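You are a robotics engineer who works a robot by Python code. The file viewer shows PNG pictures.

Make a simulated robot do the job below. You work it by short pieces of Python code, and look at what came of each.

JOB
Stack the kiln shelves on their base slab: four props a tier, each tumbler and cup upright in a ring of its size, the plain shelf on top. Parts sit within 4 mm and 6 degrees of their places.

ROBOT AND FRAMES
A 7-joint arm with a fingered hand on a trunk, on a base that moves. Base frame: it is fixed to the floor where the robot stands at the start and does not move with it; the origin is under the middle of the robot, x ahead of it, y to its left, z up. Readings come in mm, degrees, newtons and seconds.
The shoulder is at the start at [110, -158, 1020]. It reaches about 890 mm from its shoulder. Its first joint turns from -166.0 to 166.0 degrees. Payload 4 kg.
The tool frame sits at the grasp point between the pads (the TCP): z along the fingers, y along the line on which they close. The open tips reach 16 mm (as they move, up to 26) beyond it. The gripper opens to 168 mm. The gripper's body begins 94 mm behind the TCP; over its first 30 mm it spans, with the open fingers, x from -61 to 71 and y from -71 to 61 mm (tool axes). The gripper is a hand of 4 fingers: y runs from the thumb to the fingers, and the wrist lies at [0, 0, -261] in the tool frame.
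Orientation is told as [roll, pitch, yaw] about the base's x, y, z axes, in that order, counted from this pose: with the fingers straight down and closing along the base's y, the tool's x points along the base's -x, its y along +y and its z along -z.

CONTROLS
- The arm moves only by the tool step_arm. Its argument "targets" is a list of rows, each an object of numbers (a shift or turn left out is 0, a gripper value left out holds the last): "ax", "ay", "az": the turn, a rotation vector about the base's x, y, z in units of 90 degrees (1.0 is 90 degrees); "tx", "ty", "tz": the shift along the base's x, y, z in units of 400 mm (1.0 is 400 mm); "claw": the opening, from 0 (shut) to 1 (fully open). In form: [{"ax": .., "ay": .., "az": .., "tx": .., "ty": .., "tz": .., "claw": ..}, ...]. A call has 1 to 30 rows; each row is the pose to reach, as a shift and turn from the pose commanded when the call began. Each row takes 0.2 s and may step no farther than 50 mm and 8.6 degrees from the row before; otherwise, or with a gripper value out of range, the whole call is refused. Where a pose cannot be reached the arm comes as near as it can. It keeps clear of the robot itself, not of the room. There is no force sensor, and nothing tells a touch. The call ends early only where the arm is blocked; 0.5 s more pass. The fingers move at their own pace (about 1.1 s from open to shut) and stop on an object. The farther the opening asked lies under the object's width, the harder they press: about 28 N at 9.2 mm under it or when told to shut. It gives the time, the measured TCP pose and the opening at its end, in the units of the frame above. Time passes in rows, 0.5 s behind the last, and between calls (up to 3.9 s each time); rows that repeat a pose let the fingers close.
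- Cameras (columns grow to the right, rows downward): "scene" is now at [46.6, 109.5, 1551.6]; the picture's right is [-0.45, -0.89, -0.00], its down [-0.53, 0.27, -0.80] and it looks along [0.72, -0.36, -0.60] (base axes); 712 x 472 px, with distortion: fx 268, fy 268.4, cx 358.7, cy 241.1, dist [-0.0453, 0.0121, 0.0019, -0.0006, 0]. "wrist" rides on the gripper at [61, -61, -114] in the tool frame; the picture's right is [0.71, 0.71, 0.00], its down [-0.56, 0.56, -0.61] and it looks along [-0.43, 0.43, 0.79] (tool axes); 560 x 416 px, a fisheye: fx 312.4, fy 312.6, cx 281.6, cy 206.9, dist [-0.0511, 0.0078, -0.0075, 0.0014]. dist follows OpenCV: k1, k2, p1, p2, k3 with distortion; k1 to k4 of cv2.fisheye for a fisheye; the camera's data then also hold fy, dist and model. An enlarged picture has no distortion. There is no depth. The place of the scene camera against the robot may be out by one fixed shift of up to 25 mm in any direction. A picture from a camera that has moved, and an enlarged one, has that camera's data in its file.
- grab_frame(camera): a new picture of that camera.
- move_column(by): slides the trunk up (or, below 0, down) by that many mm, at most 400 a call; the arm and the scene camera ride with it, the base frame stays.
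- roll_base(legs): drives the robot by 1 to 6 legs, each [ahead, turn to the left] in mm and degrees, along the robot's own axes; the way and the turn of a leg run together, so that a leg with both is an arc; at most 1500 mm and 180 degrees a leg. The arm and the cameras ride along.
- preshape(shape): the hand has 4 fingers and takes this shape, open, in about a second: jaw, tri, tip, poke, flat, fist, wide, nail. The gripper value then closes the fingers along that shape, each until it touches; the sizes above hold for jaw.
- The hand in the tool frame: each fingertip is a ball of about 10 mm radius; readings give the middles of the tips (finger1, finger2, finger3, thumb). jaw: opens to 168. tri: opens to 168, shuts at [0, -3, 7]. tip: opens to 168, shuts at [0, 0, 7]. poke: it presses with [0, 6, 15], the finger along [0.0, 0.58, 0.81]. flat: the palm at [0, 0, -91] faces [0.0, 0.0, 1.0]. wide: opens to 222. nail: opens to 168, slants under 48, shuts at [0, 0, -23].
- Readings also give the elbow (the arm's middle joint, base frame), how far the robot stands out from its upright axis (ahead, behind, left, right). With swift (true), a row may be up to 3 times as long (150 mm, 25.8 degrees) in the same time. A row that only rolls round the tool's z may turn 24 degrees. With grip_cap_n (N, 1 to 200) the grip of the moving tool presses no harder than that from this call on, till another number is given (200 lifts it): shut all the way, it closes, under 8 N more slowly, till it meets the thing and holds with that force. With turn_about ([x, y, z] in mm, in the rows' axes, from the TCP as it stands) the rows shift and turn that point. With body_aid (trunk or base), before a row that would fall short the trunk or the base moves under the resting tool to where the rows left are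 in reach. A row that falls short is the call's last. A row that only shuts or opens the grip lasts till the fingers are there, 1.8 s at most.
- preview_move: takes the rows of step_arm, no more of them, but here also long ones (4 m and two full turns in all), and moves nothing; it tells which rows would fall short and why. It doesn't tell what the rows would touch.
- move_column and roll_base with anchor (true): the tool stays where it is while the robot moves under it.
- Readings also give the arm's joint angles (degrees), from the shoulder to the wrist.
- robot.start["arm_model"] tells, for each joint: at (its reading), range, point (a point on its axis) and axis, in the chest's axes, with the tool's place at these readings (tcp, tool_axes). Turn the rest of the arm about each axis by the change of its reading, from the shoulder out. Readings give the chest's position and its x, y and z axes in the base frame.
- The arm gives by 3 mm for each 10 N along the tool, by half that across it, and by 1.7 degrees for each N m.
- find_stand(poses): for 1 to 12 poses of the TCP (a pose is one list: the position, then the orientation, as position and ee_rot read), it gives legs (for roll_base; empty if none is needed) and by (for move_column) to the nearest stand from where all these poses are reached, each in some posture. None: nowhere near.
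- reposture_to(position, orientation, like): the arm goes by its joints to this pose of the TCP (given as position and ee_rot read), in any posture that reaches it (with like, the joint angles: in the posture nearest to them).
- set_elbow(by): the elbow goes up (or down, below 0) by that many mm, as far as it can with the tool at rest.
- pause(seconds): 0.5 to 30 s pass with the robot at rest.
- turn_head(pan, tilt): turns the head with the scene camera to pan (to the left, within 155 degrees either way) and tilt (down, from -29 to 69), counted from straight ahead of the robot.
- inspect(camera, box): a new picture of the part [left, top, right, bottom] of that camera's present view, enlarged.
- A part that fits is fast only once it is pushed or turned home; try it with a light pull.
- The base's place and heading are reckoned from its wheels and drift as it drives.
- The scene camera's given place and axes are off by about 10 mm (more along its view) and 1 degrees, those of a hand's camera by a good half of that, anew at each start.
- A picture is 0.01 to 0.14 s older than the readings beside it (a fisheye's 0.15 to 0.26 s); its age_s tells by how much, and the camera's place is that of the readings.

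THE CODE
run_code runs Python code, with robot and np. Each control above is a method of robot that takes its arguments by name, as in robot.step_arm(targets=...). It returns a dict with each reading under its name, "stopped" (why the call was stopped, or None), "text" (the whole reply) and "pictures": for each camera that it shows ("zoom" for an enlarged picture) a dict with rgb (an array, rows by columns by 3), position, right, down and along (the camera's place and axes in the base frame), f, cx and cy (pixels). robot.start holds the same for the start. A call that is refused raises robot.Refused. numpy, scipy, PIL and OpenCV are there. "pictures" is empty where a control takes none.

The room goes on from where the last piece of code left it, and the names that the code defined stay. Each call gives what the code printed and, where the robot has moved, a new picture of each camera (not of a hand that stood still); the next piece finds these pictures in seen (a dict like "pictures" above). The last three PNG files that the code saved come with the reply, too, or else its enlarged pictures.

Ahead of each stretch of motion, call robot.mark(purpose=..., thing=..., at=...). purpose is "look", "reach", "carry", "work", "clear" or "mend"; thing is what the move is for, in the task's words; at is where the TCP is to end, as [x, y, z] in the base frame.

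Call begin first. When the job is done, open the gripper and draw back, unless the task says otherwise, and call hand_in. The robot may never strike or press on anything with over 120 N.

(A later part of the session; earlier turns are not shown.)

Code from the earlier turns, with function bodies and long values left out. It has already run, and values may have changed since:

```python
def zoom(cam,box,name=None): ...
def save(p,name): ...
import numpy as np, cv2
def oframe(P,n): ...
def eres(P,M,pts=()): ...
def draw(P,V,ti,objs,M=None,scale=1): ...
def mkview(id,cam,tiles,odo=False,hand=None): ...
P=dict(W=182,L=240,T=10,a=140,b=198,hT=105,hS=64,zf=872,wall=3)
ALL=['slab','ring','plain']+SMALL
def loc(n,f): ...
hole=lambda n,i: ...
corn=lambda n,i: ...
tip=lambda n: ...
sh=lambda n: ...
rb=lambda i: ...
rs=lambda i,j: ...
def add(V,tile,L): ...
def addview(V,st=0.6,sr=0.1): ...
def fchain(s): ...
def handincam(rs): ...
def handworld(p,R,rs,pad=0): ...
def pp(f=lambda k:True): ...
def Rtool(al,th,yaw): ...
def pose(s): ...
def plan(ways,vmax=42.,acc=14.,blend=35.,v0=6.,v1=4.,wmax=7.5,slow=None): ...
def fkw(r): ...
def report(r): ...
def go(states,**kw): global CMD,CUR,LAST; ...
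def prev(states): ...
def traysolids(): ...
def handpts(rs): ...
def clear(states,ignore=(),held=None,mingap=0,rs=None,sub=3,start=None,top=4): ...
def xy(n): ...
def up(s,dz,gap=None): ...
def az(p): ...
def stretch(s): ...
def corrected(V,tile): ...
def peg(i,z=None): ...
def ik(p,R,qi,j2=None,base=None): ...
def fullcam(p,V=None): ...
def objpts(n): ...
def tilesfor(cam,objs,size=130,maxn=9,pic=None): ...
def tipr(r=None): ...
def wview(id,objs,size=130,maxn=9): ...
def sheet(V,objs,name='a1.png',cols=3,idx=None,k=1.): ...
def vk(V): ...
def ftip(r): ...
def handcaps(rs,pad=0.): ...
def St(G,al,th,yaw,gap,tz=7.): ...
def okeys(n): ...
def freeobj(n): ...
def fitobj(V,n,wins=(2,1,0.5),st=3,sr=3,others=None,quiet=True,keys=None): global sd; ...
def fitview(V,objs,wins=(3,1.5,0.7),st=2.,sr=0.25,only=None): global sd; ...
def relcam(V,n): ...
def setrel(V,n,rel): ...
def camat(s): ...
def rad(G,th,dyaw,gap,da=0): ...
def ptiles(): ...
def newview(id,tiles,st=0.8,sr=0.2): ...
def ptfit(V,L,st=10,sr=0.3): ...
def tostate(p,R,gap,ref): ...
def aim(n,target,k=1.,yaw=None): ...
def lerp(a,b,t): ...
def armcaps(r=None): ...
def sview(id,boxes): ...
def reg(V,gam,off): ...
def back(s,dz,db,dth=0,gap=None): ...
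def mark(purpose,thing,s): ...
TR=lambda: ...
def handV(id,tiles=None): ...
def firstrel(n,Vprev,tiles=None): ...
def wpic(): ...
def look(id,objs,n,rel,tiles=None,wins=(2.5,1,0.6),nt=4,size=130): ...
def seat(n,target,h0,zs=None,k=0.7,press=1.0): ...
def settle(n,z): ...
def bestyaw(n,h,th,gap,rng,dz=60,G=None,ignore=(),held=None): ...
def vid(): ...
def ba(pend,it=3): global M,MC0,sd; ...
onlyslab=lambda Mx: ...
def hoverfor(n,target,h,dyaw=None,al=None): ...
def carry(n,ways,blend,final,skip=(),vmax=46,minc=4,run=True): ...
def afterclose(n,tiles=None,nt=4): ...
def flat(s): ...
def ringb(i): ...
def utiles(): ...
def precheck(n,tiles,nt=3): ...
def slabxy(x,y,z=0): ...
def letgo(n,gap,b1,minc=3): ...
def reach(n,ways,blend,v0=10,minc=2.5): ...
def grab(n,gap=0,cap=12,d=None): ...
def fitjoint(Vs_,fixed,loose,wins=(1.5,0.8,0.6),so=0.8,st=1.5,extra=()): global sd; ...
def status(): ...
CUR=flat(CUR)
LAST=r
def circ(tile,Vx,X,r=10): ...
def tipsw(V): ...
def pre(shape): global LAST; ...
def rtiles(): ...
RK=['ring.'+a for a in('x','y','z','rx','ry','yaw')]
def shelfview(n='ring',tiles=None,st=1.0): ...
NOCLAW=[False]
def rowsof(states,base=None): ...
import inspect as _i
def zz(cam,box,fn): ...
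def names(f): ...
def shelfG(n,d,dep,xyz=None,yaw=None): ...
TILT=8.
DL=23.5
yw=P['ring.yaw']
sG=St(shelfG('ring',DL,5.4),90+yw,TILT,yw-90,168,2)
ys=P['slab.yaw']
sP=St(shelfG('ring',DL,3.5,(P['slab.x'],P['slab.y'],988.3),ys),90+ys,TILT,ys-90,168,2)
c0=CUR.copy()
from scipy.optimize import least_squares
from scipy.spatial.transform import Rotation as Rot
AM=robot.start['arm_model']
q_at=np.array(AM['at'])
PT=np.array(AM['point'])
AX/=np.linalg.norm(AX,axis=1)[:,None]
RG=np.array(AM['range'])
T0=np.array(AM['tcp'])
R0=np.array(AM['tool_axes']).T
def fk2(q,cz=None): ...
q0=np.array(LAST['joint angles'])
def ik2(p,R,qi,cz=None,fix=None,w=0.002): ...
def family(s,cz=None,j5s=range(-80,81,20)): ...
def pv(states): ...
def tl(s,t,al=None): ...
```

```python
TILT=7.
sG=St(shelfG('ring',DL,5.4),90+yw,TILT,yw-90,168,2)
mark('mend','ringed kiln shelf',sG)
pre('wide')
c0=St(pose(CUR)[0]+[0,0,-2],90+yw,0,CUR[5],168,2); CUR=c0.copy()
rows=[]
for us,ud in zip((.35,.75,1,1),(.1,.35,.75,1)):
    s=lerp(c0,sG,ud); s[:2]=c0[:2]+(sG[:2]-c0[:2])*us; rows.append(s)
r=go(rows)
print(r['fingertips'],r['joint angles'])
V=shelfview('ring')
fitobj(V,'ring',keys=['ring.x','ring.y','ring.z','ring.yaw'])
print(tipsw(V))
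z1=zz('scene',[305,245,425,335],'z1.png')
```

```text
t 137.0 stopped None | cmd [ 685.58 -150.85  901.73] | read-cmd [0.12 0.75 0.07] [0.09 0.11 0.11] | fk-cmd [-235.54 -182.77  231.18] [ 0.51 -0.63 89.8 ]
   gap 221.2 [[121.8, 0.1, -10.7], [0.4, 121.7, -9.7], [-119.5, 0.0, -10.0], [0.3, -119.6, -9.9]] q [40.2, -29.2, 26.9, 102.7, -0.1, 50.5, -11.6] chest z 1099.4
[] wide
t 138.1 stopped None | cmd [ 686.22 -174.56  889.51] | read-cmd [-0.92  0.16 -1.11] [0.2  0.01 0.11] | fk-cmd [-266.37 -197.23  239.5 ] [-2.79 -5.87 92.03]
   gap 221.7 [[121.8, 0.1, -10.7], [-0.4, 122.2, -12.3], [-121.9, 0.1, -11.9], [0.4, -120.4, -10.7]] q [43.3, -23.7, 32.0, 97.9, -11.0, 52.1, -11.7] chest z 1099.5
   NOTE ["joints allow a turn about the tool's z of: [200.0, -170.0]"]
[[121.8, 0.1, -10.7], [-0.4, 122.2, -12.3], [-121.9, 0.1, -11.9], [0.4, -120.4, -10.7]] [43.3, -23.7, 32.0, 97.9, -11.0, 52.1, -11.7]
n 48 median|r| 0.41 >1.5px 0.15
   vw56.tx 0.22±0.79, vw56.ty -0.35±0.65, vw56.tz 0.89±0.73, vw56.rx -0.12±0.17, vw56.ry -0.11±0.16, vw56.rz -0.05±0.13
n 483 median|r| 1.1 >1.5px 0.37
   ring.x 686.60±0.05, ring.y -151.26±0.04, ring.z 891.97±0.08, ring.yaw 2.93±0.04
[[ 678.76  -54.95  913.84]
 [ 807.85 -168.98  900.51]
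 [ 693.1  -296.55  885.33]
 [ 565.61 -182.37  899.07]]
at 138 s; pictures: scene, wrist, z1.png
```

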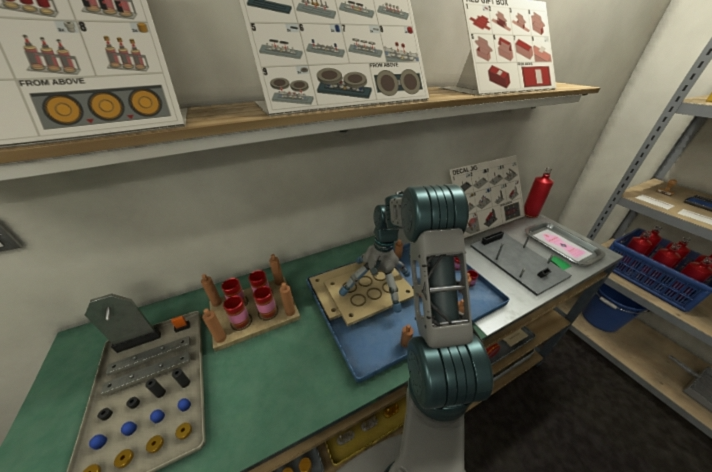

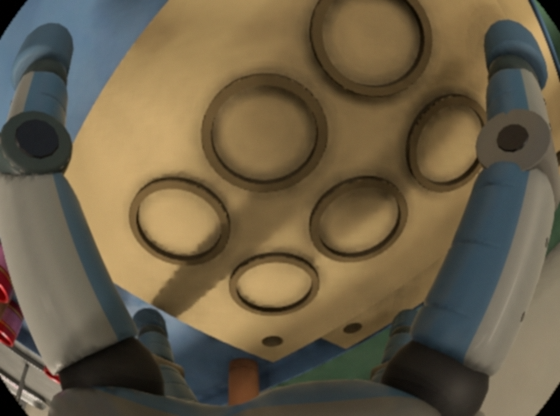

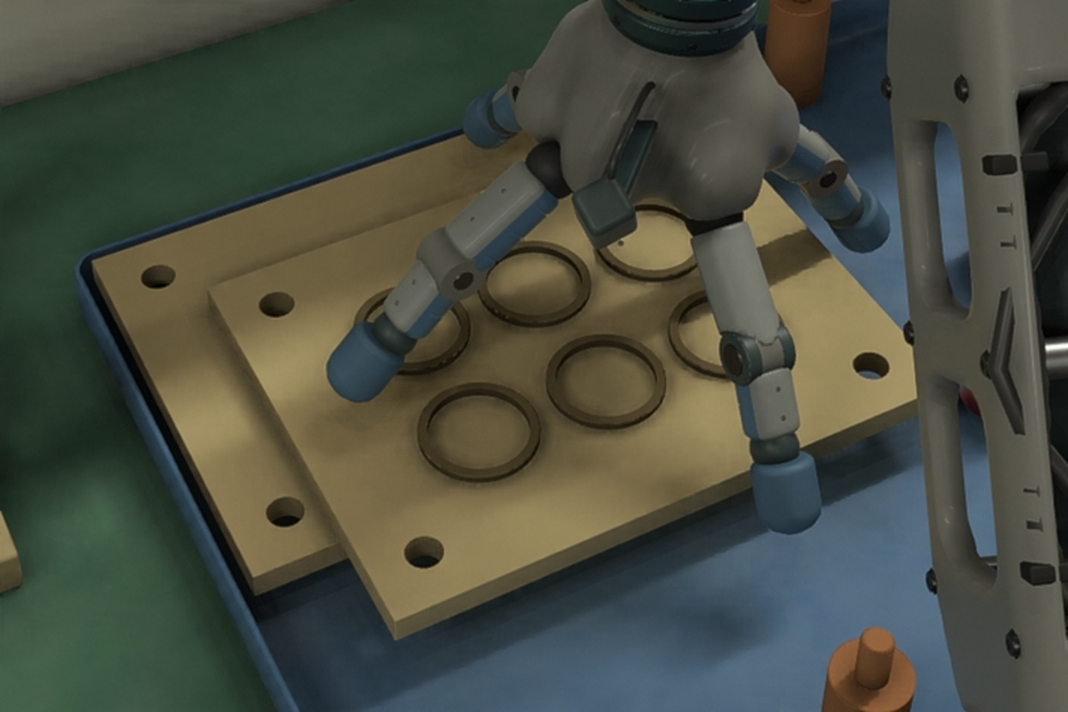

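```python
fitobj(V,'ring',wins=(4,2,1,0.6),keys=['ring.x','ring.y','ring.z','ring.yaw'])
fitobj(V,'ring',wins=(2,1,0.6),keys=RK)
def inshelf(V,n):
    Rr,tt=oframe(P,n); return (tipsw(V)-tt)@Rr
print(inshelf(V,'ring').round(1))
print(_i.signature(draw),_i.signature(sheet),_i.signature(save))
```

```text
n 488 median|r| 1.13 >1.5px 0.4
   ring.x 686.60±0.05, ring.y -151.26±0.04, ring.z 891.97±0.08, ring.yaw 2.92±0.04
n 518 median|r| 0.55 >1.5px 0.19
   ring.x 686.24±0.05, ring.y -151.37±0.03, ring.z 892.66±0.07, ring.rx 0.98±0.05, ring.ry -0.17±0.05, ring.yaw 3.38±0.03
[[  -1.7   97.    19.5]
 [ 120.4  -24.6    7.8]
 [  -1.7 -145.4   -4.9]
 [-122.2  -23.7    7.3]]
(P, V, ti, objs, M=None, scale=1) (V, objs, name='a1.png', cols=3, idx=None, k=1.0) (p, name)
at 138 s; pictures: none, as the robot has not moved
```

```python
for k in ('ring.rx','ring.ry'): P[k]=0.
P['ring.z']=892.9
r=pre('tip')
NOCLAW[0]=False
s=CUR.copy(); s[6]=0
r=go([s],grip_cap_n=40)
V=shelfview('ring')
fitobj(V,'ring',wins=(3,1.5,0.6),keys=RK)
print(inshelf(V,'ring').round(1))
z1=zz('scene',[305,245,425,335],'z1.png')
```

```text
t 139.0 stopped None | cmd [ 686.22 -174.56  889.51] | read-cmd [-1.02  0.86  1.09] [0.19 0.11 0.12] | fk-cmd [-267.97 -197.08  241.32] [-2.88 -5.6  91.94]
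   gap 168.2 [[124.3, -0.3, -12.5], [0.2, 105.3, 1.3], [-122.8, -0.7, -12.1], [-0.2, -102.6, 3.5]] q [43.3, -23.7, 31.8, 97.8, -11.0, 52.4, -11.6] chest z 1099.6
[] tip
t 140.0 stopped None | cmd [ 686.22 -174.56  889.51] | read-cmd [-2.52  0.76  1.09] [ 0.11 -0.1   0.1 ] | fk-cmd [-267.75 -195.91  242.35] [-2.92 -5.52 91.94]
   gap 168.1 [[110.6, -0.7, -2.5], [0.2, 105.3, 1.3], [-114.0, -0.7, -5.4], [0.2, -100.0, 2.8]] q [43.3, -23.7, 31.6, 97.9, -11.0, 52.5, -11.6] chest z 1099.9
   NOTE ["joints allow a turn about the tool's z of: [200.0, -170.0]"]
n 105 median|r| 0.28 >1.5px 0.01
   vw57.tx -0.19±0.64, vw57.ty -1.29±0.28, vw57.tz -0.27±0.35, vw57.rx -0.02±0.07, vw57.ry 0.00±0.09, vw57.rz -0.04±0.09
n 491 median|r| 0.59 >1.5px 0.2
   ring.x 685.69±0.05, ring.y -150.10±0.04, ring.z 892.88±0.08, ring.rx 0.09±0.06, ring.ry -0.00±0.06, ring.yaw 3.32±0.03
[[  -3.7   85.9   13.6]
 [ 102.5  -23.    -3.5]
 [  -3.4 -137.4  -10.6]
 [-102.8  -23.2   -4.9]]
at 140 s; pictures: scene, wrist, z1.png
```

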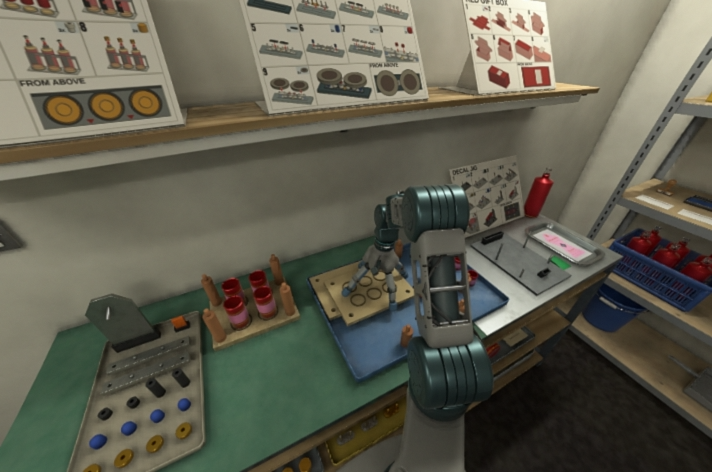

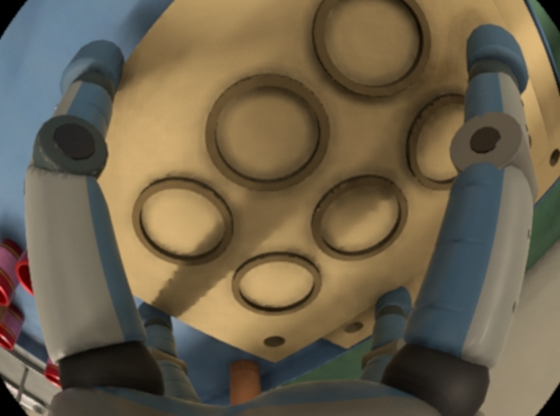

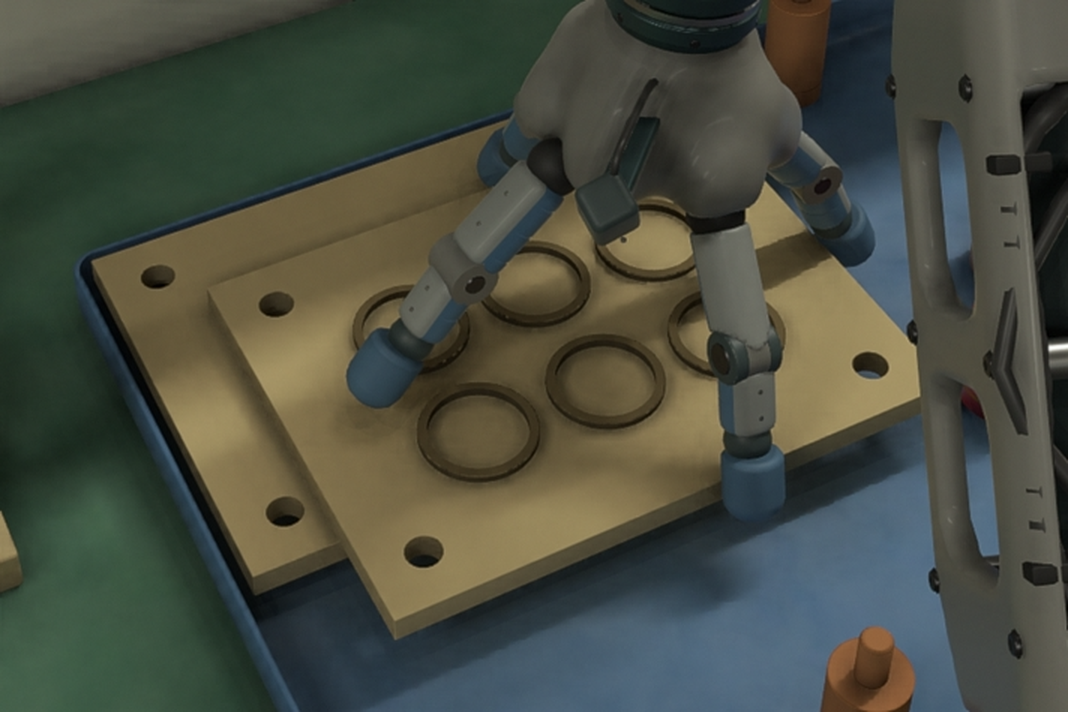

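```python
REL0=relcam(V,'ring')
s0=CUR.copy()
mark('carry','ringed kiln shelf',sP)
r=go([up(s0,3),up(s0,8),up(s0,8)])
V=newview(vid(),[zoom('wrist',b) for b in []]+[wpic()]) if False else None
P['ring.z']+=5
V=shelfview('ring')
fitobj(V,'ring',wins=(8,5,3,1.5,0.6),keys=RK)
print(inshelf(V,'ring').round(1))
z1=zz('scene',[305,245,425,335],'z1.png')
```

```text
t 141.1 stopped None | cmd [ 686.22 -174.56  897.51] | read-cmd [-1.32 -1.44 11.89] [-0.   -1.6   0.01] | fk-cmd [-277.71 -193.05  246.73] [-4.78 -4.67 92.11]
   gap 162.3 [[100.3, 0.3, 3.7], [-0.2, 74.1, 12.5], [-106.7, 0.0, 0.3], [-0.2, -84.3, 8.6]] q [43.7, -23.8, 29.0, 98.4, -11.7, 53.1, -11.3] chest z 1100.3
   NOTE ["joints allow a turn about the tool's z of: [200.0, -170.0]"]
Traceback (most recent call last):
  File "code97", line 4, in <module>
    r=go([up(s0,3),up(s0,8),up(s0,8)])
RuntimeError: fell short: t: 141.1
position: [684.9, -176.0, 909.4]
ee_rot: [1.6, 6.9, -86.4]
finger_gap: 162.3
shape: tip
fingertips: [[100.3, 0.3, 3.7], [-0.2, 74.1, 12.5], [-106.7, 0.0, 0.3], [-0.2, -84.3, 8.6]]
joint angles: [43.7, -23.8, 29.0, 98.4, -11.7, 53.1, -11.3]
elbow: [439.5, -151.6, 1309.6]
joints allow a turn about the tool's z of: [200.0, -170.0]
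trunk travel left (down, up): [-584.0, 6.0]
robot x, y, heading: [99.4, 0.5, 3.3]
stands out: [658.0, 259.0, 267.0, 326.0]
chest position: [100.5, 3.7, 1100.3]
chest axes: [[0.9987, 0.0502, 0.0028], [-0.0502, 0.9987, -0.0007], [-0.0028, 0.0006, 1.0]]
head pan, tilt: [-26.6, 36.7]
at 141 s; pictures: scene, wrist
```

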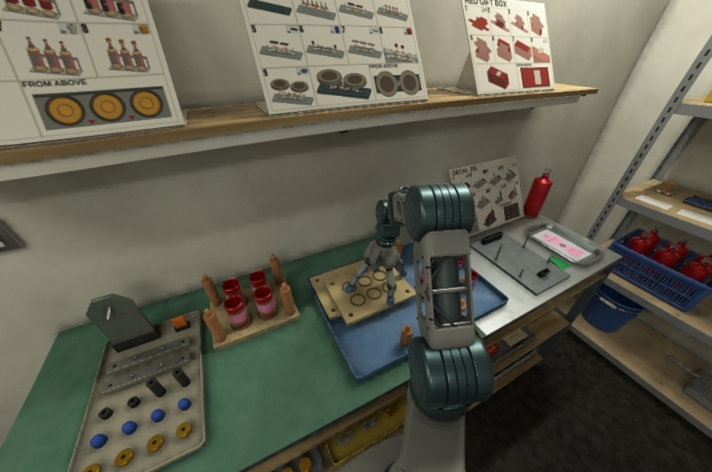

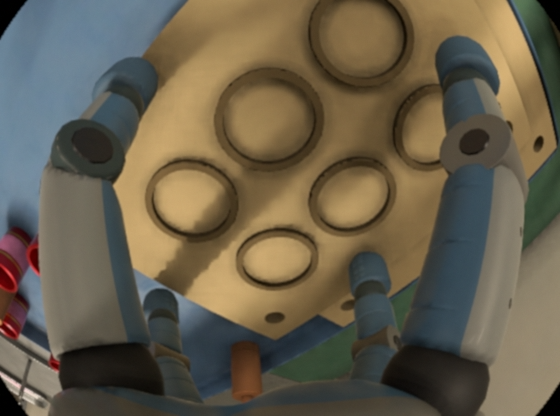

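```python
def Rv(ax,deg): 
    ax=np.array(ax,float); return Rot.from_rotvec(ax/np.linalg.norm(ax)*np.radians(deg)).as_matrix()
def mkstate(G,R,gap,ref):
    z=R[:,2]; th=np.degrees(np.arccos(np.clip(-z[2],-1,1))); al=np.degrees(np.arctan2(z[1],z[0]))
    al=ref[3]+((al-ref[3]+180)%360-180)
    R1=pose(St([0,0,0],al,th,0,0))[1]; M=R1.T@R
    yw_=-np.degrees(np.arctan2(M[1,0],M[0,0])); yw_=ref[5]+((yw_-ref[5]+180)%360-180)
    s=St(G,al,th,yw_,gap,7.)
    assert np.abs(pose(s)[1]-R).max()<1e-6
    return s
def edge(c,yaw,ins,psi,delta,gap,gamma=0,e=0,dz=0,fwd=0):
    """c = centre of shelf top (lying flat); grip point ins mm in from near edge at mid thickness; shelf tipped by gamma about its far bottom edge"""
    Rs=Rv([0,0,1],yaw); al=yaw-psi
    ref=St([0,0,0],al,90-delta,al-225,gap)
    R=pose(ref)[1]
    g=np.array([-95+ins,e,-P['T']/2+dz])+fwd*np.array([np.cos(np.radians(psi)),-np.sin(np.radians(psi)),0])
    piv=np.array([95,0,-P['T']]); Rg=Rv([0,1,0],gamma)
    g=piv+Rg@(g-piv)
    return mkstate(np.array(c)+Rs@g,Rs@Rg@Rs.T@R,gap,ref)
# refit the shelf where it lies
P['ring.z']=892.9
V=shelfview('ring'); fitobj(V,'ring',wins=(4,2,1,0.6),keys=['ring.x','ring.y','ring.z','ring.yaw'])
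cR=np.array([P['ring.x'],P['ring.y'],892.9]);yR=P['ring.yaw']
s=edge(cR,yR,32,25,25,40);print(s,pose(s)[1].round(2), pose(s)[1]@np.array([1,-1,0])/2**.5)
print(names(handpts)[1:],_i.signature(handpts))
print({k:round(P[k],1) for k in ['rb.dx','rb.dy','peg.h','S1.x','S1.y']})
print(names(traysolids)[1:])
```

```text
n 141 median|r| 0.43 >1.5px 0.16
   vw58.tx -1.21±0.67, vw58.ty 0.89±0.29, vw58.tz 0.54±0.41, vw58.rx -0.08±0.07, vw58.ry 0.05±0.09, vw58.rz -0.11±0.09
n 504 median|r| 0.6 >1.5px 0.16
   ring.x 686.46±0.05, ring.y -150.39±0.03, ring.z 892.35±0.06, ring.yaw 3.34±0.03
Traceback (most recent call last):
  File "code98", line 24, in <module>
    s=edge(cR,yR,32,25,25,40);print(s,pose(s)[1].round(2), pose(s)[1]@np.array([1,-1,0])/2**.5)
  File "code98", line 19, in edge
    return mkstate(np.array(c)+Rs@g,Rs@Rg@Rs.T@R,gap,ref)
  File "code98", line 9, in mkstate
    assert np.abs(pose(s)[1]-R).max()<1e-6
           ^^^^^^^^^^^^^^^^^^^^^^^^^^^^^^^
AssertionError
at 141 s; pictures: 590_zoom.png, 591_zoom.png, 592_zoom.png
```

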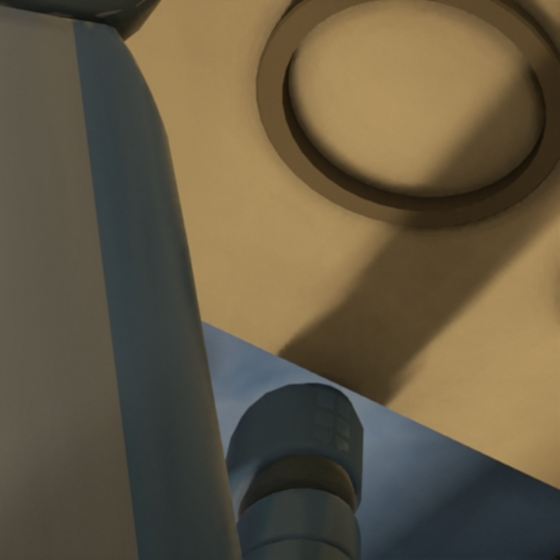

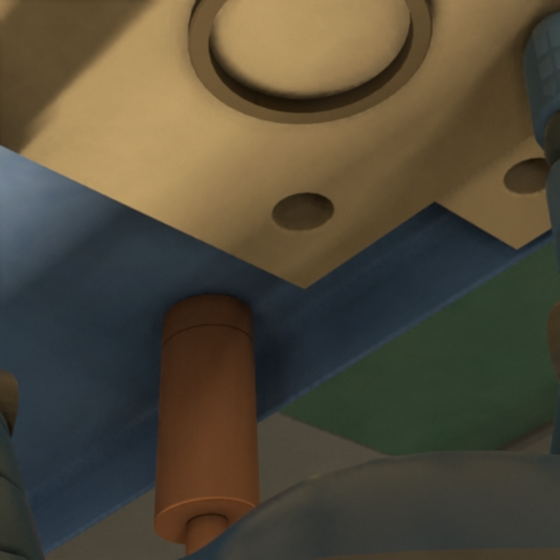

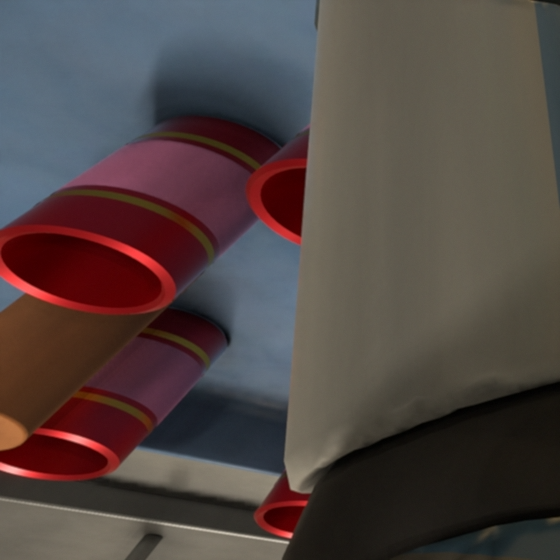

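```python
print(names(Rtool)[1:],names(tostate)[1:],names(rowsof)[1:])
R=pose(St([0,0,0],-21.6,65,-246.6,0))[1];print(R,np.linalg.det(R))
R1=pose(St([0,0,0],-21.6,65,0,0))[1];print(R1.T@R)
print(Rv([0,1,0],0),Rv([0,0,1],3))
```

```text
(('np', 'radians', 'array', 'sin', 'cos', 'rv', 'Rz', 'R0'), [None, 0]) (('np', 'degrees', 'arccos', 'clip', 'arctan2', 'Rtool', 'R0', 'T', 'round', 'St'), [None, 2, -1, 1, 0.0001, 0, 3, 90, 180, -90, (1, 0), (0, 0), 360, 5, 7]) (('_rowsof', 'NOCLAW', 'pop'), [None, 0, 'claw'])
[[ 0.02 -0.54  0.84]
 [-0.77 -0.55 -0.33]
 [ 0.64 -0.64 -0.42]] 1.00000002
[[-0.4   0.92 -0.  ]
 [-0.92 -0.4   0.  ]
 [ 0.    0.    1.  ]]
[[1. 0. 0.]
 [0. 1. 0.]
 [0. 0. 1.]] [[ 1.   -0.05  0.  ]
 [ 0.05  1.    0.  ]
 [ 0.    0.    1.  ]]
at 141 s; pictures: none, as the robot has not moved
```

```python
def mkstate(G,R,gap,ref):
    z=R[:,2]; th=np.degrees(np.arccos(np.clip(-z[2],-1,1))); al=np.degrees(np.arctan2(z[1],z[0]))
    al=ref[3]+((al-ref[3]+180)%360-180)
    R1=pose(St([0,0,0],al,th,0,0))[1]; M=R1.T@R
    yw_=-np.degrees(np.arctan2(M[1,0],M[0,0])); yw_=ref[5]+((yw_-ref[5]+180)%360-180)
    s=St(G,al,th,yw_,gap,7.)
    assert np.abs(pose(s)[1]-R).max()<2e-3,np.abs(pose(s)[1]-R).max()
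    return s
from scipy.optimize import brentq
def finger2d(r):
    L=np.array([59.6,38.7,18.7]);ch=min(np.hypot(r-47,108),116.99)
    def v(q): a=np.radians([0,q,1.7*q]); return np.array([(L*np.cos(a)).sum(),(L*np.sin(a)).sum()])
    q=brentq(lambda q:np.linalg.norm(v(q))-ch,0,80); w=v(q)
    a0=np.arctan2(r-47,108)+np.arctan2(w[1],w[0]); a=a0-np.radians([0,q,1.7*q])
    return np.vstack([[47,-101],[47,-101]+np.cumsum(np.c_[L*np.sin(a),L*np.cos(a)],0)])
def hand2(gap):
    f=finger2d(gap/2+10);S=[]
    for d in ([1,0],[0,1],[-1,0],[0,-1]):
        for i,rr in zip(range(3),(11.5,10.5,9.7)):
            for t in np.linspace(0,1,5):
                p=f[i]*(1-t)+f[i+1]*t; S.append([d[0]*p[0],d[1]*p[0],p[1],rr])
        S.append([d[0]*f[1,0],d[1]*f[1,0],f[1,1],14])
        for z,r_ in ((-110,45),(-125,42),(-140,32)): S.append([d[0]*r_,d[1]*r_,z,17])
    for z in range(-130,-262,-16): S.append([0,0,z,37])
    S.append([0,0,-261,52]); S.append([61,-61,-114,18]); S.append([40,-40,-135,14])
    return np.array(S,float)
def obst(pts,skip=(),tier=1):
    """min distance of spheres pts (x,y,z,r) to things"""
    out={};p=pts[:,:3];r=pts[:,3]
    def cyl(c,rad_,z0,z1):
        d=np.c_[np.hypot(p[:,0]-c[0],p[:,1]-c[1])-rad_,np.maximum(z0-p[:,2],p[:,2]-z1)]
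        return (np.linalg.norm(np.maximum(d,0),axis=1)+np.minimum(d.max(1),0)-r).min()
    def box(c,yaw,h):
        q=np.abs((p-c)@Rv([0,0,1],yaw))-h
        return (np.linalg.norm(np.maximum(q,0),axis=1)+np.minimum(q.max(1),0)-r).min()
    for n in ALL:
        if n in skip: continue
        if n[0] in 'TSUC' and n[1].isdigit():
            z0=P.get(n+'.z',P['zf']);c=(P[n+'.x'],P[n+'.y'])
            rr,h={'T':(15,105.2),'S':(15,60.4),'U':(26.2,87.9),'C':(19.2,45.7)}[n[0]]
            d=cyl(c,rr,z0,z0+h)
            if n[0] in 'TS': d=min(d,cyl(c,6,z0+h,z0+h+19))
            out[n]=d
        elif n in('ring','plain','slab'):
            t=P['T'] if n!='slab' else 18
            out[n]=box(np.array([P[n+'.x'],P[n+'.y'],P[n+'.z']-t/2]),P[n+'.yaw'],np.array([95,125,t/2]))
    out['floor']=(p[:,2]-r).min()-P['zf']
    return out
def chk(states,skip=(),top=4):
    best={}
    for i,s in enumerate(np.atleast_2d(states)):
        p,R=pose(s);H=hand2(max(s[6],10));W=np.c_[H[:,:3]@R.T+p,H[:,3]]
        for k,v in obst(W,skip).items():
            if k not in best or v<best[k][0]: best[k]=(round(float(v),1),i)
    return sorted(best.items(),key=lambda kv:kv[1][0])[:top]
P['ring.z']=892.9
print(finger2d(30).round(1))
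print({k:round(P[k],1) for k in ['rb.dx','rb.dy','peg.h','S1.x','S1.y','U1.z','T1.z']})
for psi in (0,15,20,25,30):
    for b in (25,30):
        ss=[edge(cR,yR,31,psi,b,40,dz=2.5,fwd=f) for f in (-60,-40,-20,0)]
        print(psi,b,chk(ss))
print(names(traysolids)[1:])
```

```text
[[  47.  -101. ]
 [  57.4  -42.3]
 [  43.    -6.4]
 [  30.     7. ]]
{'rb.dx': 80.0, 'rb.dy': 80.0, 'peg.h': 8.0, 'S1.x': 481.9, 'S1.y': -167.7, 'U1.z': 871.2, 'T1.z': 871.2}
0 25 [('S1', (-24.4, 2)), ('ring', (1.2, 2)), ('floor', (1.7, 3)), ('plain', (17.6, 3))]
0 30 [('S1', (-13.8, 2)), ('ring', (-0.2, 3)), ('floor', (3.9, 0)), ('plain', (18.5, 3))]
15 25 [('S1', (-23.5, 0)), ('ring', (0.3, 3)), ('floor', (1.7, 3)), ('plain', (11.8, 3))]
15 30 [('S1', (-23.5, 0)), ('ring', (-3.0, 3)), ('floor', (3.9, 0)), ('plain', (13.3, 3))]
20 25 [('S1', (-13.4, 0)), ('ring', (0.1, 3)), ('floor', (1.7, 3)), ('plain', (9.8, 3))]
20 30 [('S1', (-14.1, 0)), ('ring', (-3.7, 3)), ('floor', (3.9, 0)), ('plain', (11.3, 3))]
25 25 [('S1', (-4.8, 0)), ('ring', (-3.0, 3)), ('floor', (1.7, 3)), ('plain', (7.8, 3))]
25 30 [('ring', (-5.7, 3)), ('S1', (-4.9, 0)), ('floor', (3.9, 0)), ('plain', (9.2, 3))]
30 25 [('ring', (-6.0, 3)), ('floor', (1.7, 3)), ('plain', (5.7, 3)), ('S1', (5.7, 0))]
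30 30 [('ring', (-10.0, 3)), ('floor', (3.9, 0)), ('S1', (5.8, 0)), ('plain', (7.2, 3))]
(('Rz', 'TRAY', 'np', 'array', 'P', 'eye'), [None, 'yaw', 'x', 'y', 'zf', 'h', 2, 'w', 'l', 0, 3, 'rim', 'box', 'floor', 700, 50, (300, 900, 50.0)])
at 141 s; pictures: none, as the robot has not moved
```

```python
cS=np.array([P['slab.x'],P['slab.y'],871.2+105.16+P['T']]);yS=P['slab.yaw']
for e in (0,15,25,35):
  for psi in (10,15,20,25):
    for b in (24,27):
        ss=[edge(cR,yR,31,psi,b,40,e=e,dz=2.5,fwd=f) for f in (-44,-30,-15,0)]
        c=dict(chk(ss,top=6))
        d=[dict(chk([edge(cS,yS,31,psi,dl,22,e=e)],top=3)) for dl in (8,-8)]
        print(e,psi,b,{k:c.get(k,(99,))[0] for k in ('S1','ring','floor')},'| dest',[[(k,v[0]) for k,v in x.items()][:2] for x in d])
```

```text
0 10 24 {'S1': -24.8, 'ring': 1.4, 'floor': 1.2} | dest [[('U2', 2.4), ('U1', 6.8)], [('U2', -2.0), ('U1', 3.7)]]
0 10 27 {'S1': -19.3, 'ring': 0.4, 'floor': 2.6} | dest [[('U2', 2.4), ('U1', 6.8)], [('U2', -2.0), ('U1', 3.7)]]
0 15 24 {'S1': -22.1, 'ring': 1.0, 'floor': 1.2} | dest [[('U2', 0.7), ('U1', 7.9)], [('U2', -4.1), ('U1', 4.8)]]
0 15 27 {'S1': -20.2, 'ring': -1.1, 'floor': 2.6} | dest [[('U2', 0.7), ('U1', 7.9)], [('U2', -4.1), ('U1', 4.8)]]
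0 20 24 {'S1': -10.1, 'ring': 0.8, 'floor': 1.2} | dest [[('U2', -1.4), ('U1', 9.0)], [('U2', -6.2), ('U1', 5.7)]]
0 20 27 {'S1': -10.3, 'ring': -1.4, 'floor': 2.6} | dest [[('U2', -1.4), ('U1', 9.0)], [('U2', -6.2), ('U1', 5.7)]]
0 25 24 {'S1': 0.3, 'ring': -2.4, 'floor': 1.2} | dest [[('U2', -3.9), ('U1', 10.2)], [('U2', -8.1), ('U1', 6.7)]]
0 25 27 {'S1': 0.2, 'ring': -4.0, 'floor': 2.6} | dest [[('U2', -3.9), ('U1', 10.2)], [('U2', -8.1), ('U1', 6.7)]]
15 10 24 {'S1': -19.2, 'ring': 1.4, 'floor': 1.2} | dest [[('U2', -2.5), ('U1', 17.0)], [('U2', -7.2), ('U1', 14.0)]]
15 10 27 {'S1': -18.6, 'ring': 0.4, 'floor': 2.6} | dest [[('U2', -2.5), ('U1', 17.0)], [('U2', -7.2), ('U1', 14.0)]]
15 15 24 {'S1': -7.3, 'ring': 1.0, 'floor': 1.2} | dest [[('U2', -3.8), ('U1', 18.1)], [('U2', -9.2), ('U1', 15.1)]]
15 15 27 {'S1': -7.5, 'ring': -1.1, 'floor': 2.6} | dest [[('U2', -3.8), ('U1', 18.1)], [('U2', -9.2), ('U1', 15.1)]]
15 20 24 {'S1': 3.1, 'ring': 0.8, 'floor': 1.2} | dest [[('U2', -4.8), ('T1', 16.9)], [('U2', -10.2), ('T1', 14.4)]]
15 20 27 {'S1': 3.0, 'ring': -1.4, 'floor': 2.6} | dest [[('U2', -4.8), ('T1', 16.9)], [('U2', -10.2), ('T1', 14.4)]]
15 25 24 {'S1': 11.0, 'ring': -2.4, 'floor': 1.2} | dest [[('U2', -6.3), ('T1', 11.6)], [('U2', -12.5), ('T1', 10.5)]]
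15 25 27 {'S1': 10.7, 'ring': -4.0, 'floor': 2.6} | dest [[('U2', -6.3), ('T1', 11.6)], [('U2', -12.5), ('T1', 10.5)]]
25 10 24 {'S1': -9.4, 'ring': 1.4, 'floor': 1.2} | dest [[('U2', -2.9), ('T1', 20.7)], [('U2', -6.8), ('T1', 15.3)]]
25 10 27 {'S1': -9.4, 'ring': 0.4, 'floor': 2.6} | dest [[('U2', -2.9), ('T1', 20.7)], [('U2', -6.8), ('T1', 15.3)]]
25 15 24 {'S1': 2.5, 'ring': 1.0, 'floor': 1.2} | dest [[('U2', -3.7), ('T1', 15.4)], [('U2', -8.6), ('T1', 10.5)]]
25 15 27 {'S1': 2.4, 'ring': -1.1, 'floor': 2.6} | dest [[('U2', -3.7), ('T1', 15.4)], [('U2', -8.6), ('T1', 10.5)]]
25 20 24 {'S1': 10.9, 'ring': 0.8, 'floor': 1.2} | dest [[('U2', -4.6), ('T1', 9.8)], [('U2', -9.6), ('T1', 5.9)]]
25 20 27 {'S1': 10.6, 'ring': -1.4, 'floor': 2.6} | dest [[('U2', -4.6), ('T1', 9.8)], [('U2', -9.6), ('T1', 5.9)]]
25 25 24 {'S1': 18.5, 'ring': -2.4, 'floor': 1.2} | dest [[('U2', -5.4), ('T1', 4.3)], [('U2', -10.5), ('T1', 1.6)]]
25 25 27 {'S1': 18.4, 'ring': -4.0, 'floor': 2.6} | dest [[('U2', -5.4), ('T1', 4.3)], [('U2', -10.5), ('T1', 1.6)]]
35 10 24 {'S1': 0.6, 'ring': 1.4, 'floor': 1.2} | dest [[('U2', -1.9), ('T1', 12.1)], [('U2', -5.5), ('T1', 8.1)]]
35 10 27 {'S1': 0.5, 'ring': 0.4, 'floor': 2.6} | dest [[('U2', -1.9), ('T1', 12.1)], [('U2', -5.5), ('T1', 8.1)]]
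35 15 24 {'S1': 11.1, 'ring': 1.0, 'floor': 1.2} | dest [[('U2', -2.6), ('T1', 8.3)], [('U2', -6.4), ('T1', 3.3)]]
35 15 27 {'S1': 11.0, 'ring': -1.1, 'floor': 2.6} | dest [[('U2', -2.6), ('T1', 8.3)], [('U2', -6.4), ('T1', 3.3)]]
35 20 24 {'S1': 18.5, 'ring': 0.8, 'floor': 1.2} | dest [[('U2', -3.0), ('T1', 4.3)], [('U2', -6.8), ('T1', -1.6)]]
35 20 27 {'S1': 18.3, 'ring': -1.4, 'floor': 2.6} | dest [[('U2', -3.0), ('T1', 4.3)], [('U2', -6.8), ('T1', -1.6)]]
35 25 24 {'S1': 26.9, 'ring': -2.4, 'floor': 1.2} | dest [[('U2', -3.7), ('T1', -1.2)], [('U2', -8.0), ('T1', -6.3)]]
35 25 27 {'S1': 26.8, 'ring': -4.0, 'floor': 2.6} | dest [[('U2', -3.7), ('T1', -1.2)], [('U2', -8.0), ('T1', -6.3)]]
at 141 s; pictures: none, as the robot has not moved
```

```python
ey=np.array([-np.sin(np.radians(yR)),np.cos(np.radians(yR)),0])
sv=(P['ring.x'],P['ring.y'])
for sh in (55,65,75):
    c=cR+sh*ey;P['ring.x'],P['ring.y']=c[:2]
    ss=[edge(c,yR,32,0,25,40,dz=2.5,fwd=f) for f in (-55,-44,-30,-15,0)]
    print(sh,chk(ss))
print([chk([edge(cS,yS,ins,0,dl,22)],top=2) for ins in (31,35) for dl in (8,0,-8,-15)])
c=cR+68*ey
B=edge(c,yR,32,0,25,40,dz=2.5,fwd=-50);Gs=edge(c,yR,32,0,25,40,dz=2.5)
P['ring.x'],P['ring.y']=sv
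A=St([684,-105,950],93.3,7,-86.6,168,7)
A1=St([650,-100,975],40,15,-130,120,7)
A2=St([585,-95,965],3.3,50,-200,60,7)
print(B,Gs)
R1_=edge(c,yR,32,0,-8,22,gamma=20)
H1=edge(c+[0,0,130],yR,32,0,0,22);H2=edge(cS+[0,0,35],yS,32,0,0,22);H3=edge(cS,yS,32,0,0,22)
print(pv([A,A1,A2,up(B,25),B,Gs,R1_,H1,H2,H3]))
for dl in (-10,10): print(pv([A,A1,A2,up(B,25),B,Gs,R1_,edge(c+[0,0,130],yR,32,0,dl,22),edge(cS+[0,0,35],yS,32,0,dl,22),edge(cS,yS,32,0,dl,22)]))
r=robot.preview_move(targets=rowsof(np.array([A,A1,A2,up(B,25),B])));print(r['text'],r.keys())
q=np.array(LAST['joint angles'])
for s in [A,A1,A2,B,Gs,R1_,H1,H2,H3]:
    q,e=ik2(*pose(s),q,w=0.02);print(q.round(0),round(e,2),fk2(q)[2][[1,3,4,5]].round(0).tolist())
```

```text
55 [('S1', (-3.1, 0)), ('ring', (1.2, 3)), ('floor', (1.7, 4)), ('plain', (16.5, 4))]
65 [('ring', (1.2, 3)), ('floor', (1.7, 4)), ('S1', (6.9, 0)), ('plain', (16.5, 4))]
75 [('ring', (1.2, 3)), ('floor', (1.7, 4)), ('plain', (16.5, 4)), ('S1', (16.9, 0))]
[[('U2', (4.8, 0)), ('U1', (4.9, 0))], [('U2', (3.0, 0)), ('U1', (3.2, 0))], [('U2', (1.0, 0)), ('U1', (1.2, 0))], [('U2', (-1.0, 0)), ('U1', (-0.8, 0))], [('U2', (2.3, 0)), ('U1', (2.4, 0))], [('U2', (0.3, 0)), ('U1', (0.4, 0))], [('U2', (-2.0, 0)), ('U1', (-1.9, 0))], [('U2', (-3.9, 0)), ('U1', (-3.7, 0))]]
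[ 569.7   -89.08  889.58    3.34   65.   -221.66   40.      7.  ] [ 619.61  -86.17  889.58    3.34   65.   -221.66   40.      7.  ]
would fall short: row 8, 9, 10 (row 8: the arm would meet the robot's body; short by 30.0 mm and 5.0 degrees; another posture of the arm reaches the last pose; with body_aid the robot looks for a place from which the rows are in r
would fall short: row 9, 10 (row 9: the arm would meet the robot's body; short by 286.0 mm and 0.0 degrees; another posture of the arm reaches the last pose; with body_aid the robot looks for a place from which the rows are in rea
would fall short: row 9, 10 (row 9: joint 2, 7 at its end (1 is at the shoulder); short by 290.0 mm and 0.0 degrees; another posture of the arm reaches the last pose; with body_aid the robot looks for a place from which the rows a
every row is in reach
fingertips at the last pose, as now bent (base frame): [[601.0, -158.0, 955.0], [555.0, -142.0, 840.0], [527.0, -16.0, 824.0], [593.0, -28.0, 943.0]] dict_keys(['stopped', 'text', 'every row is in reach', 'fingertips at the last pose, as now bent (base frame)', 'pictures'])
[ 38. -26.  22.  99. -14.  60.  -1.] 0.0 [[296.0, -89.0, 1021.0], [424.0, -111.0, 1331.0], [621.0, -145.0, 1253.0], [686.0, -138.0, 1216.0]]
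[ 39. -21.   3. 121. -18.  46.  39.] 0.01 [[296.0, -90.0, 1021.0], [344.0, -103.0, 1361.0], [534.0, -152.0, 1273.0], [597.0, -145.0, 1234.0]]
[  92. -106.    2.  147.   11.  -17.  126.] 0.05 [[164.0, -159.0, 1021.0], [205.0, -146.0, 1362.0], [339.0, -104.0, 1200.0], [380.0, -107.0, 1137.0]]
[ 126. -133.   39.  135.   10.  -58.  146.] 0.02 [[69.0, -132.0, 1021.0], [258.0, -101.0, 1282.0], [317.0, -92.0, 1076.0], [327.0, -103.0, 1003.0]]
[ 121. -128.   42.  126.   10.  -52.  146.] 0.0 [[82.0, -140.0, 1021.0], [279.0, -104.0, 1273.0], [359.0, -91.0, 1075.0], [377.0, -100.0, 1003.0]]
[ 127. -133.   44.  124.   11.  -65.  146.] 0.0 [[66.0, -130.0, 1021.0], [270.0, -100.0, 1266.0], [351.0, -89.0, 1068.0], [370.0, -101.0, 996.0]]
[ 133. -135.   38.  127.    5.  -75.  140.] 0.02 [[53.0, -120.0, 1021.0], [243.0, -104.0, 1284.0], [332.0, -97.0, 1089.0], [352.0, -102.0, 1017.0]]
[  74. -135.   65.   70.   68.  -17.  172.] 42.52 [[215.0, -150.0, 1021.0], [325.0, 78.0, 1179.0], [401.0, 235.0, 1056.0], [473.0, 223.0, 1037.0]]
[  73. -135.   76.   57.   71.  -16.  172.] 47.43 [[217.0, -149.0, 1021.0], [328.0, 89.0, 1128.0], [404.0, 250.0, 1007.0], [475.0, 236.0, 990.0]]
at 141 s; pictures: scene, wrist
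```

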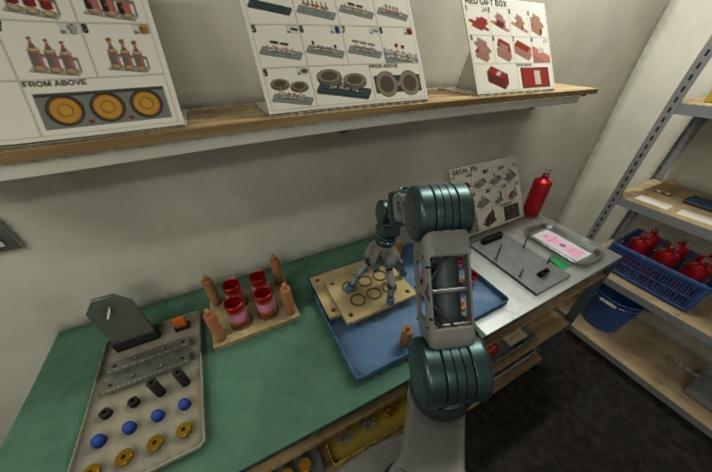

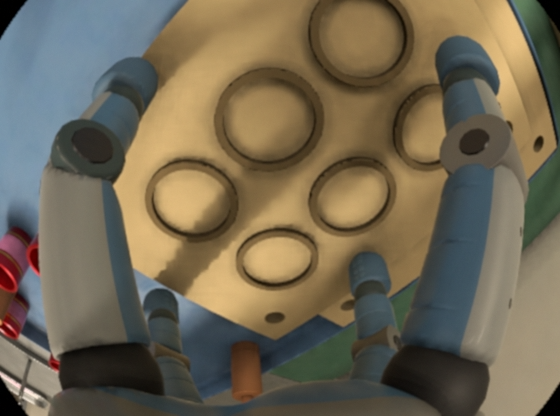

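```python
def sh(s,D,dy=0):
    s=s.copy();s[0]+=D;s[1]+=dy;return s
def pv(states):
    r=robot.preview_move(targets=rowsof(np.atleast_2d(states)))
    return r['text'].split('\n')[0][:130]
c=cR+70*ey
B=edge(c,yR,32,0,25,40,dz=2.5,fwd=-50);Gs=edge(c,yR,32,0,25,40,dz=2.5)
for D in (100,150,200,250):
  for dl in (10,0,-12):
    R1_=edge(c,yR,32,0,min(dl,-5),22,gamma=20)
    H1=edge(c+[0,0,130],yR,32,0,dl,22);H2=edge(cS+[0,0,35],yS,32,0,dl,22);H3=edge(cS,yS,32,0,dl,22)
    path=[A,sh(A1,D*.3),sh(A2,D),sh(up(B,25),D),sh(B,D),sh(Gs,D),sh(R1_,D),sh(H1,D),sh(H2,D),sh(H3,D),sh(H3,D-60),sh(up(H3,110),D-60),sh(up(H3,110),D),sh(up(H3,72),D)]
    print(D,dl,pv(path))
  q=np.array(LAST['joint angles'])
  for s in path[:10]:
    q,e=ik2(*pose(s),q,w=0.02);print('    ',q.round(0),round(e,2))
```

```text
100 10 every row is in reach
100 0 would fall short: row 9, 11, 12 (row 9: joint 2, 7 at its end (1 is at the shoulder); short by 212.0 mm and 1.0 degrees; another p
100 -12 would fall short: row 9, 10, 11, 12, 13, 14 (row 9: joint 2, 7 at its end (1 is at the shoulder); short by 302.0 mm and 1.0 degree
     [ 38. -26.  22.  99. -14.  60.  -1.] 0.0
     [ 37. -20.   9. 114. -18.  47.  40.] 0.01
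     [ 57. -60.   2. 147.   2. -18. 116.] 0.04
     [  88. -105.   34.  137.   24.  -52.  162.] 0.05
     [  90. -107.   41.  133.   26.  -55.  164.] 0.0
     [ 84. -97.  42. 126.  18. -51. 155.] 0.01
     [ 102. -115.   52.  113.   29.  -63.  164.] 0.02
     [ 126. -134.   60.   96.   32.  -77.  165.] 0.02
     [  72. -124.   85.   45.   66.  -33.  172.] 0.03
     [  70. -122.   93.   37.   67.  -33.  172.] 0.0
150 10 every row is in reach
150 0 every row is in reach
150 -12 every row is in reach
     [ 38. -26.  22.  99. -14.  60.  -1.] 0.0
     [ 36. -20.  12. 110. -18.  48.  41.] 0.0
     [ 27.  -6.   2. 147. -16. -17.  95.] 0.03
     [ 54. -61.  30. 147.  13. -61. 149.] 0.14
     [ 50. -57.  37. 147.  14. -68. 150.] 0.01
     [ 54. -58.  39. 134.   6. -58. 142.] 0.01
     [ 82. -97.  52. 115.  33. -64. 167.] 0.04
     [ 110. -122.   63.   92.   41.  -73.  172.] 0.02
     [  59. -108.   84.   47.   64.  -35.  172.] 0.02
     [  58. -107.   91.   39.   64.  -35.  172.] 0.0
200 10 every row is in reach
200 0 every row is in reach
200 -12 every row is in reach
     [ 38. -26.  22.  99. -14.  60.  -1.] 0.0
     [ 36. -19.  15. 106. -18.  49.  42.] 0.0
     [ 23.  -3.  10. 136. -16. -14.  96.] 0.01
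     [ 34. -15.  34. 144. -34. -57.  97.] 0.02
     [ 37. -19.  41. 141. -35. -61.  95.] 0.0
     [ 29. -11.  41. 132. -28. -54. 104.] 0.01
     [ 48. -38.  49. 125. -35. -73. 100.] 0.02
     [ 69. -69.  54. 113. -22. -89. 113.] 0.02
     [-20.  15.  70.  97. -84. -94.  50.] 12.18
     [-20.  15.  76.  91. -84. -94.  50.] 7.83
250 10 every row is in reach
250 0 every row is in reach
250 -12 every row is in reach
     [ 38. -26.  22.  99. -14.  60.  -1.] 0.0
     [ 35. -19.  17. 102. -19.  50.  42.] 0.0
     [ 23.  -6.  18. 124. -13. -11. 100.] 0.01
     [ 27.  -8.  35. 134. -28. -50. 105.] 0.01
     [ 29. -10.  42. 132. -30. -54. 102.] 0.0
     [ 23.  -6.  44. 121. -24. -47. 110.] 0.0
     [ 37. -25.  51. 118. -34. -66. 101.] 0.01
     [ 62. -58.  58. 104. -34. -82. 102.] 0.02
     [-37.  21.  66.  85.  42. -67. 172.] 0.06
     [-39.  25.  73.  78.  42. -69. 172.] 0.0
at 141 s; pictures: scene, wrist
```

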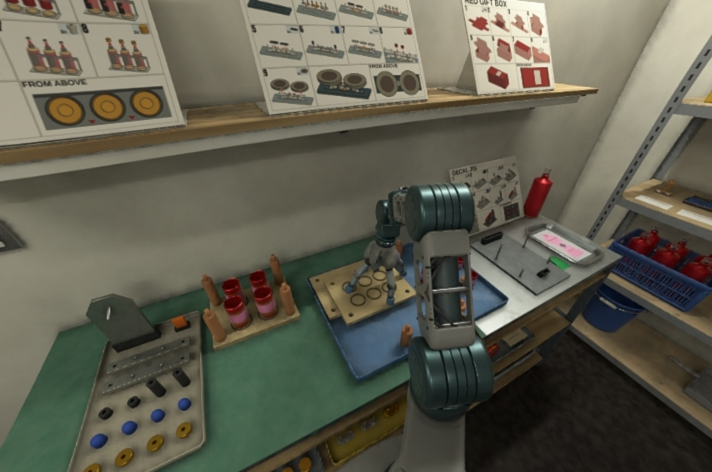

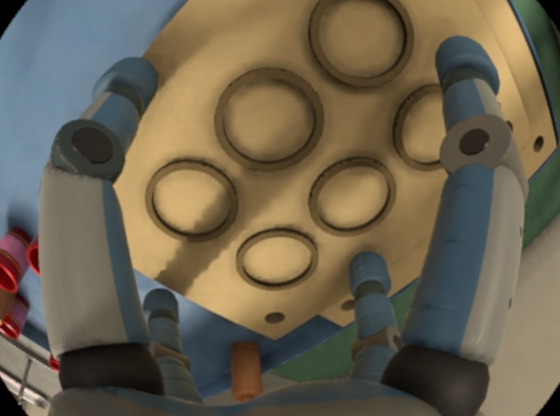

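```python
s0=CUR.copy(); s0[6]=168
s1=s0.copy(); s1[2]-=1.5; s1[:3]+=80*ey
robot.mark(purpose='mend',thing='ringed kiln shelf',at=pose(s0)[0].round(1).tolist())
pre('wide'); NOCLAW[0]=True; CUR[6]=168
mark('work','ringed kiln shelf',s1)
rows=[]
for u in (.08,.22,.44,.68,.88,1.):
    s=s0.copy(); s[:3]+=80*ey*u; s[2]-=1.5; rows.append(s)
go(rows)
s2=up(s1,45); s2[:3]-=6*ey; s2[3]=s1[3]; s2[4]=3
mark('clear','ringed kiln shelf',s2)
go([lerp(s1,s2,t) for t in (.15,.5,.85,1,1)])
P['ring.x'],P['ring.y']=(cR+70*ey)[:2]
V=shelfview('ring'); fitobj(V,'ring',wins=(8,4,2,1,0.6),keys=['ring.x','ring.y','ring.z','ring.yaw'])
z1=zz('scene',[285,245,425,345],'z1.png')
```

```text
t 142.0 stopped None | cmd [ 686.22 -174.56  897.51] | read-cmd [0.38 2.06 0.09] [ 0.02 -0.4   0.16] | fk-cmd [-271.11 -197.28  239.15] [-3.45 -4.86 92.13]
   gap 220.5 [[121.8, 0.1, -10.9], [0.1, 118.1, -7.9], [-120.8, -0.1, -11.0], [-0.3, -118.1, -8.8]] q [43.3, -23.6, 30.8, 97.7, -11.4, 53.1, -11.4] chest z 1099.7
[] wide
t 143.8 stopped None | cmd [681.57 -94.7  896.01] | read-cmd [-1.47 -2.4   1.19] [-0.19 -0.12 -0.  ] | fk-cmd [-225.3  -214.68  229.93] [-3.48 -7.77 91.78]
   gap 221.0 [[121.3, 0.4, -10.2], [0.2, 122.2, -11.1], [-120.8, -0.1, -11.0], [0.5, -121.3, -11.3]] q [40.1, -30.5, 26.6, 104.7, -10.3, 49.3, -2.3] chest z 1099.9
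   NOTE ["joints allow a turn about the tool's z of: [190.0, -180.0]"]
t 145.2 stopped None | cmd [ 681.89 -100.2   941.06] | read-cmd [ 0.31 -0.3  -0.26] [0.09 0.1  0.11] | fk-cmd [-245.97 -207.36  220.58] [-3.02  1.52 90.51]
   gap 221.1 [[121.3, 0.4, -10.2], [0.2, 122.2, -11.1], [-120.8, -0.1, -11.0], [0.5, -121.3, -11.3]] q [38.5, -31.1, 21.3, 102.5, -5.5, 56.7, -3.4] chest z 1099.9
   NOTE ["joints allow a turn about the tool's z of: [190.0, -170.0]"]
n 253 median|r| 0.28 >1.5px 0.1
   vw59.tx -0.20±0.37, vw59.ty -0.82±0.20, vw59.tz -0.97±0.29, vw59.rx 0.04±0.05, vw59.ry -0.03±0.06, vw59.rz 0.05±0.04
n 421 median|r| 1.08 >1.5px 0.4
   ring.x 680.84±0.07, ring.y -83.56±0.07, ring.z 893.73±0.11, ring.yaw 3.05±0.04
at 145 s; pictures: scene, wrist, z1.png
```

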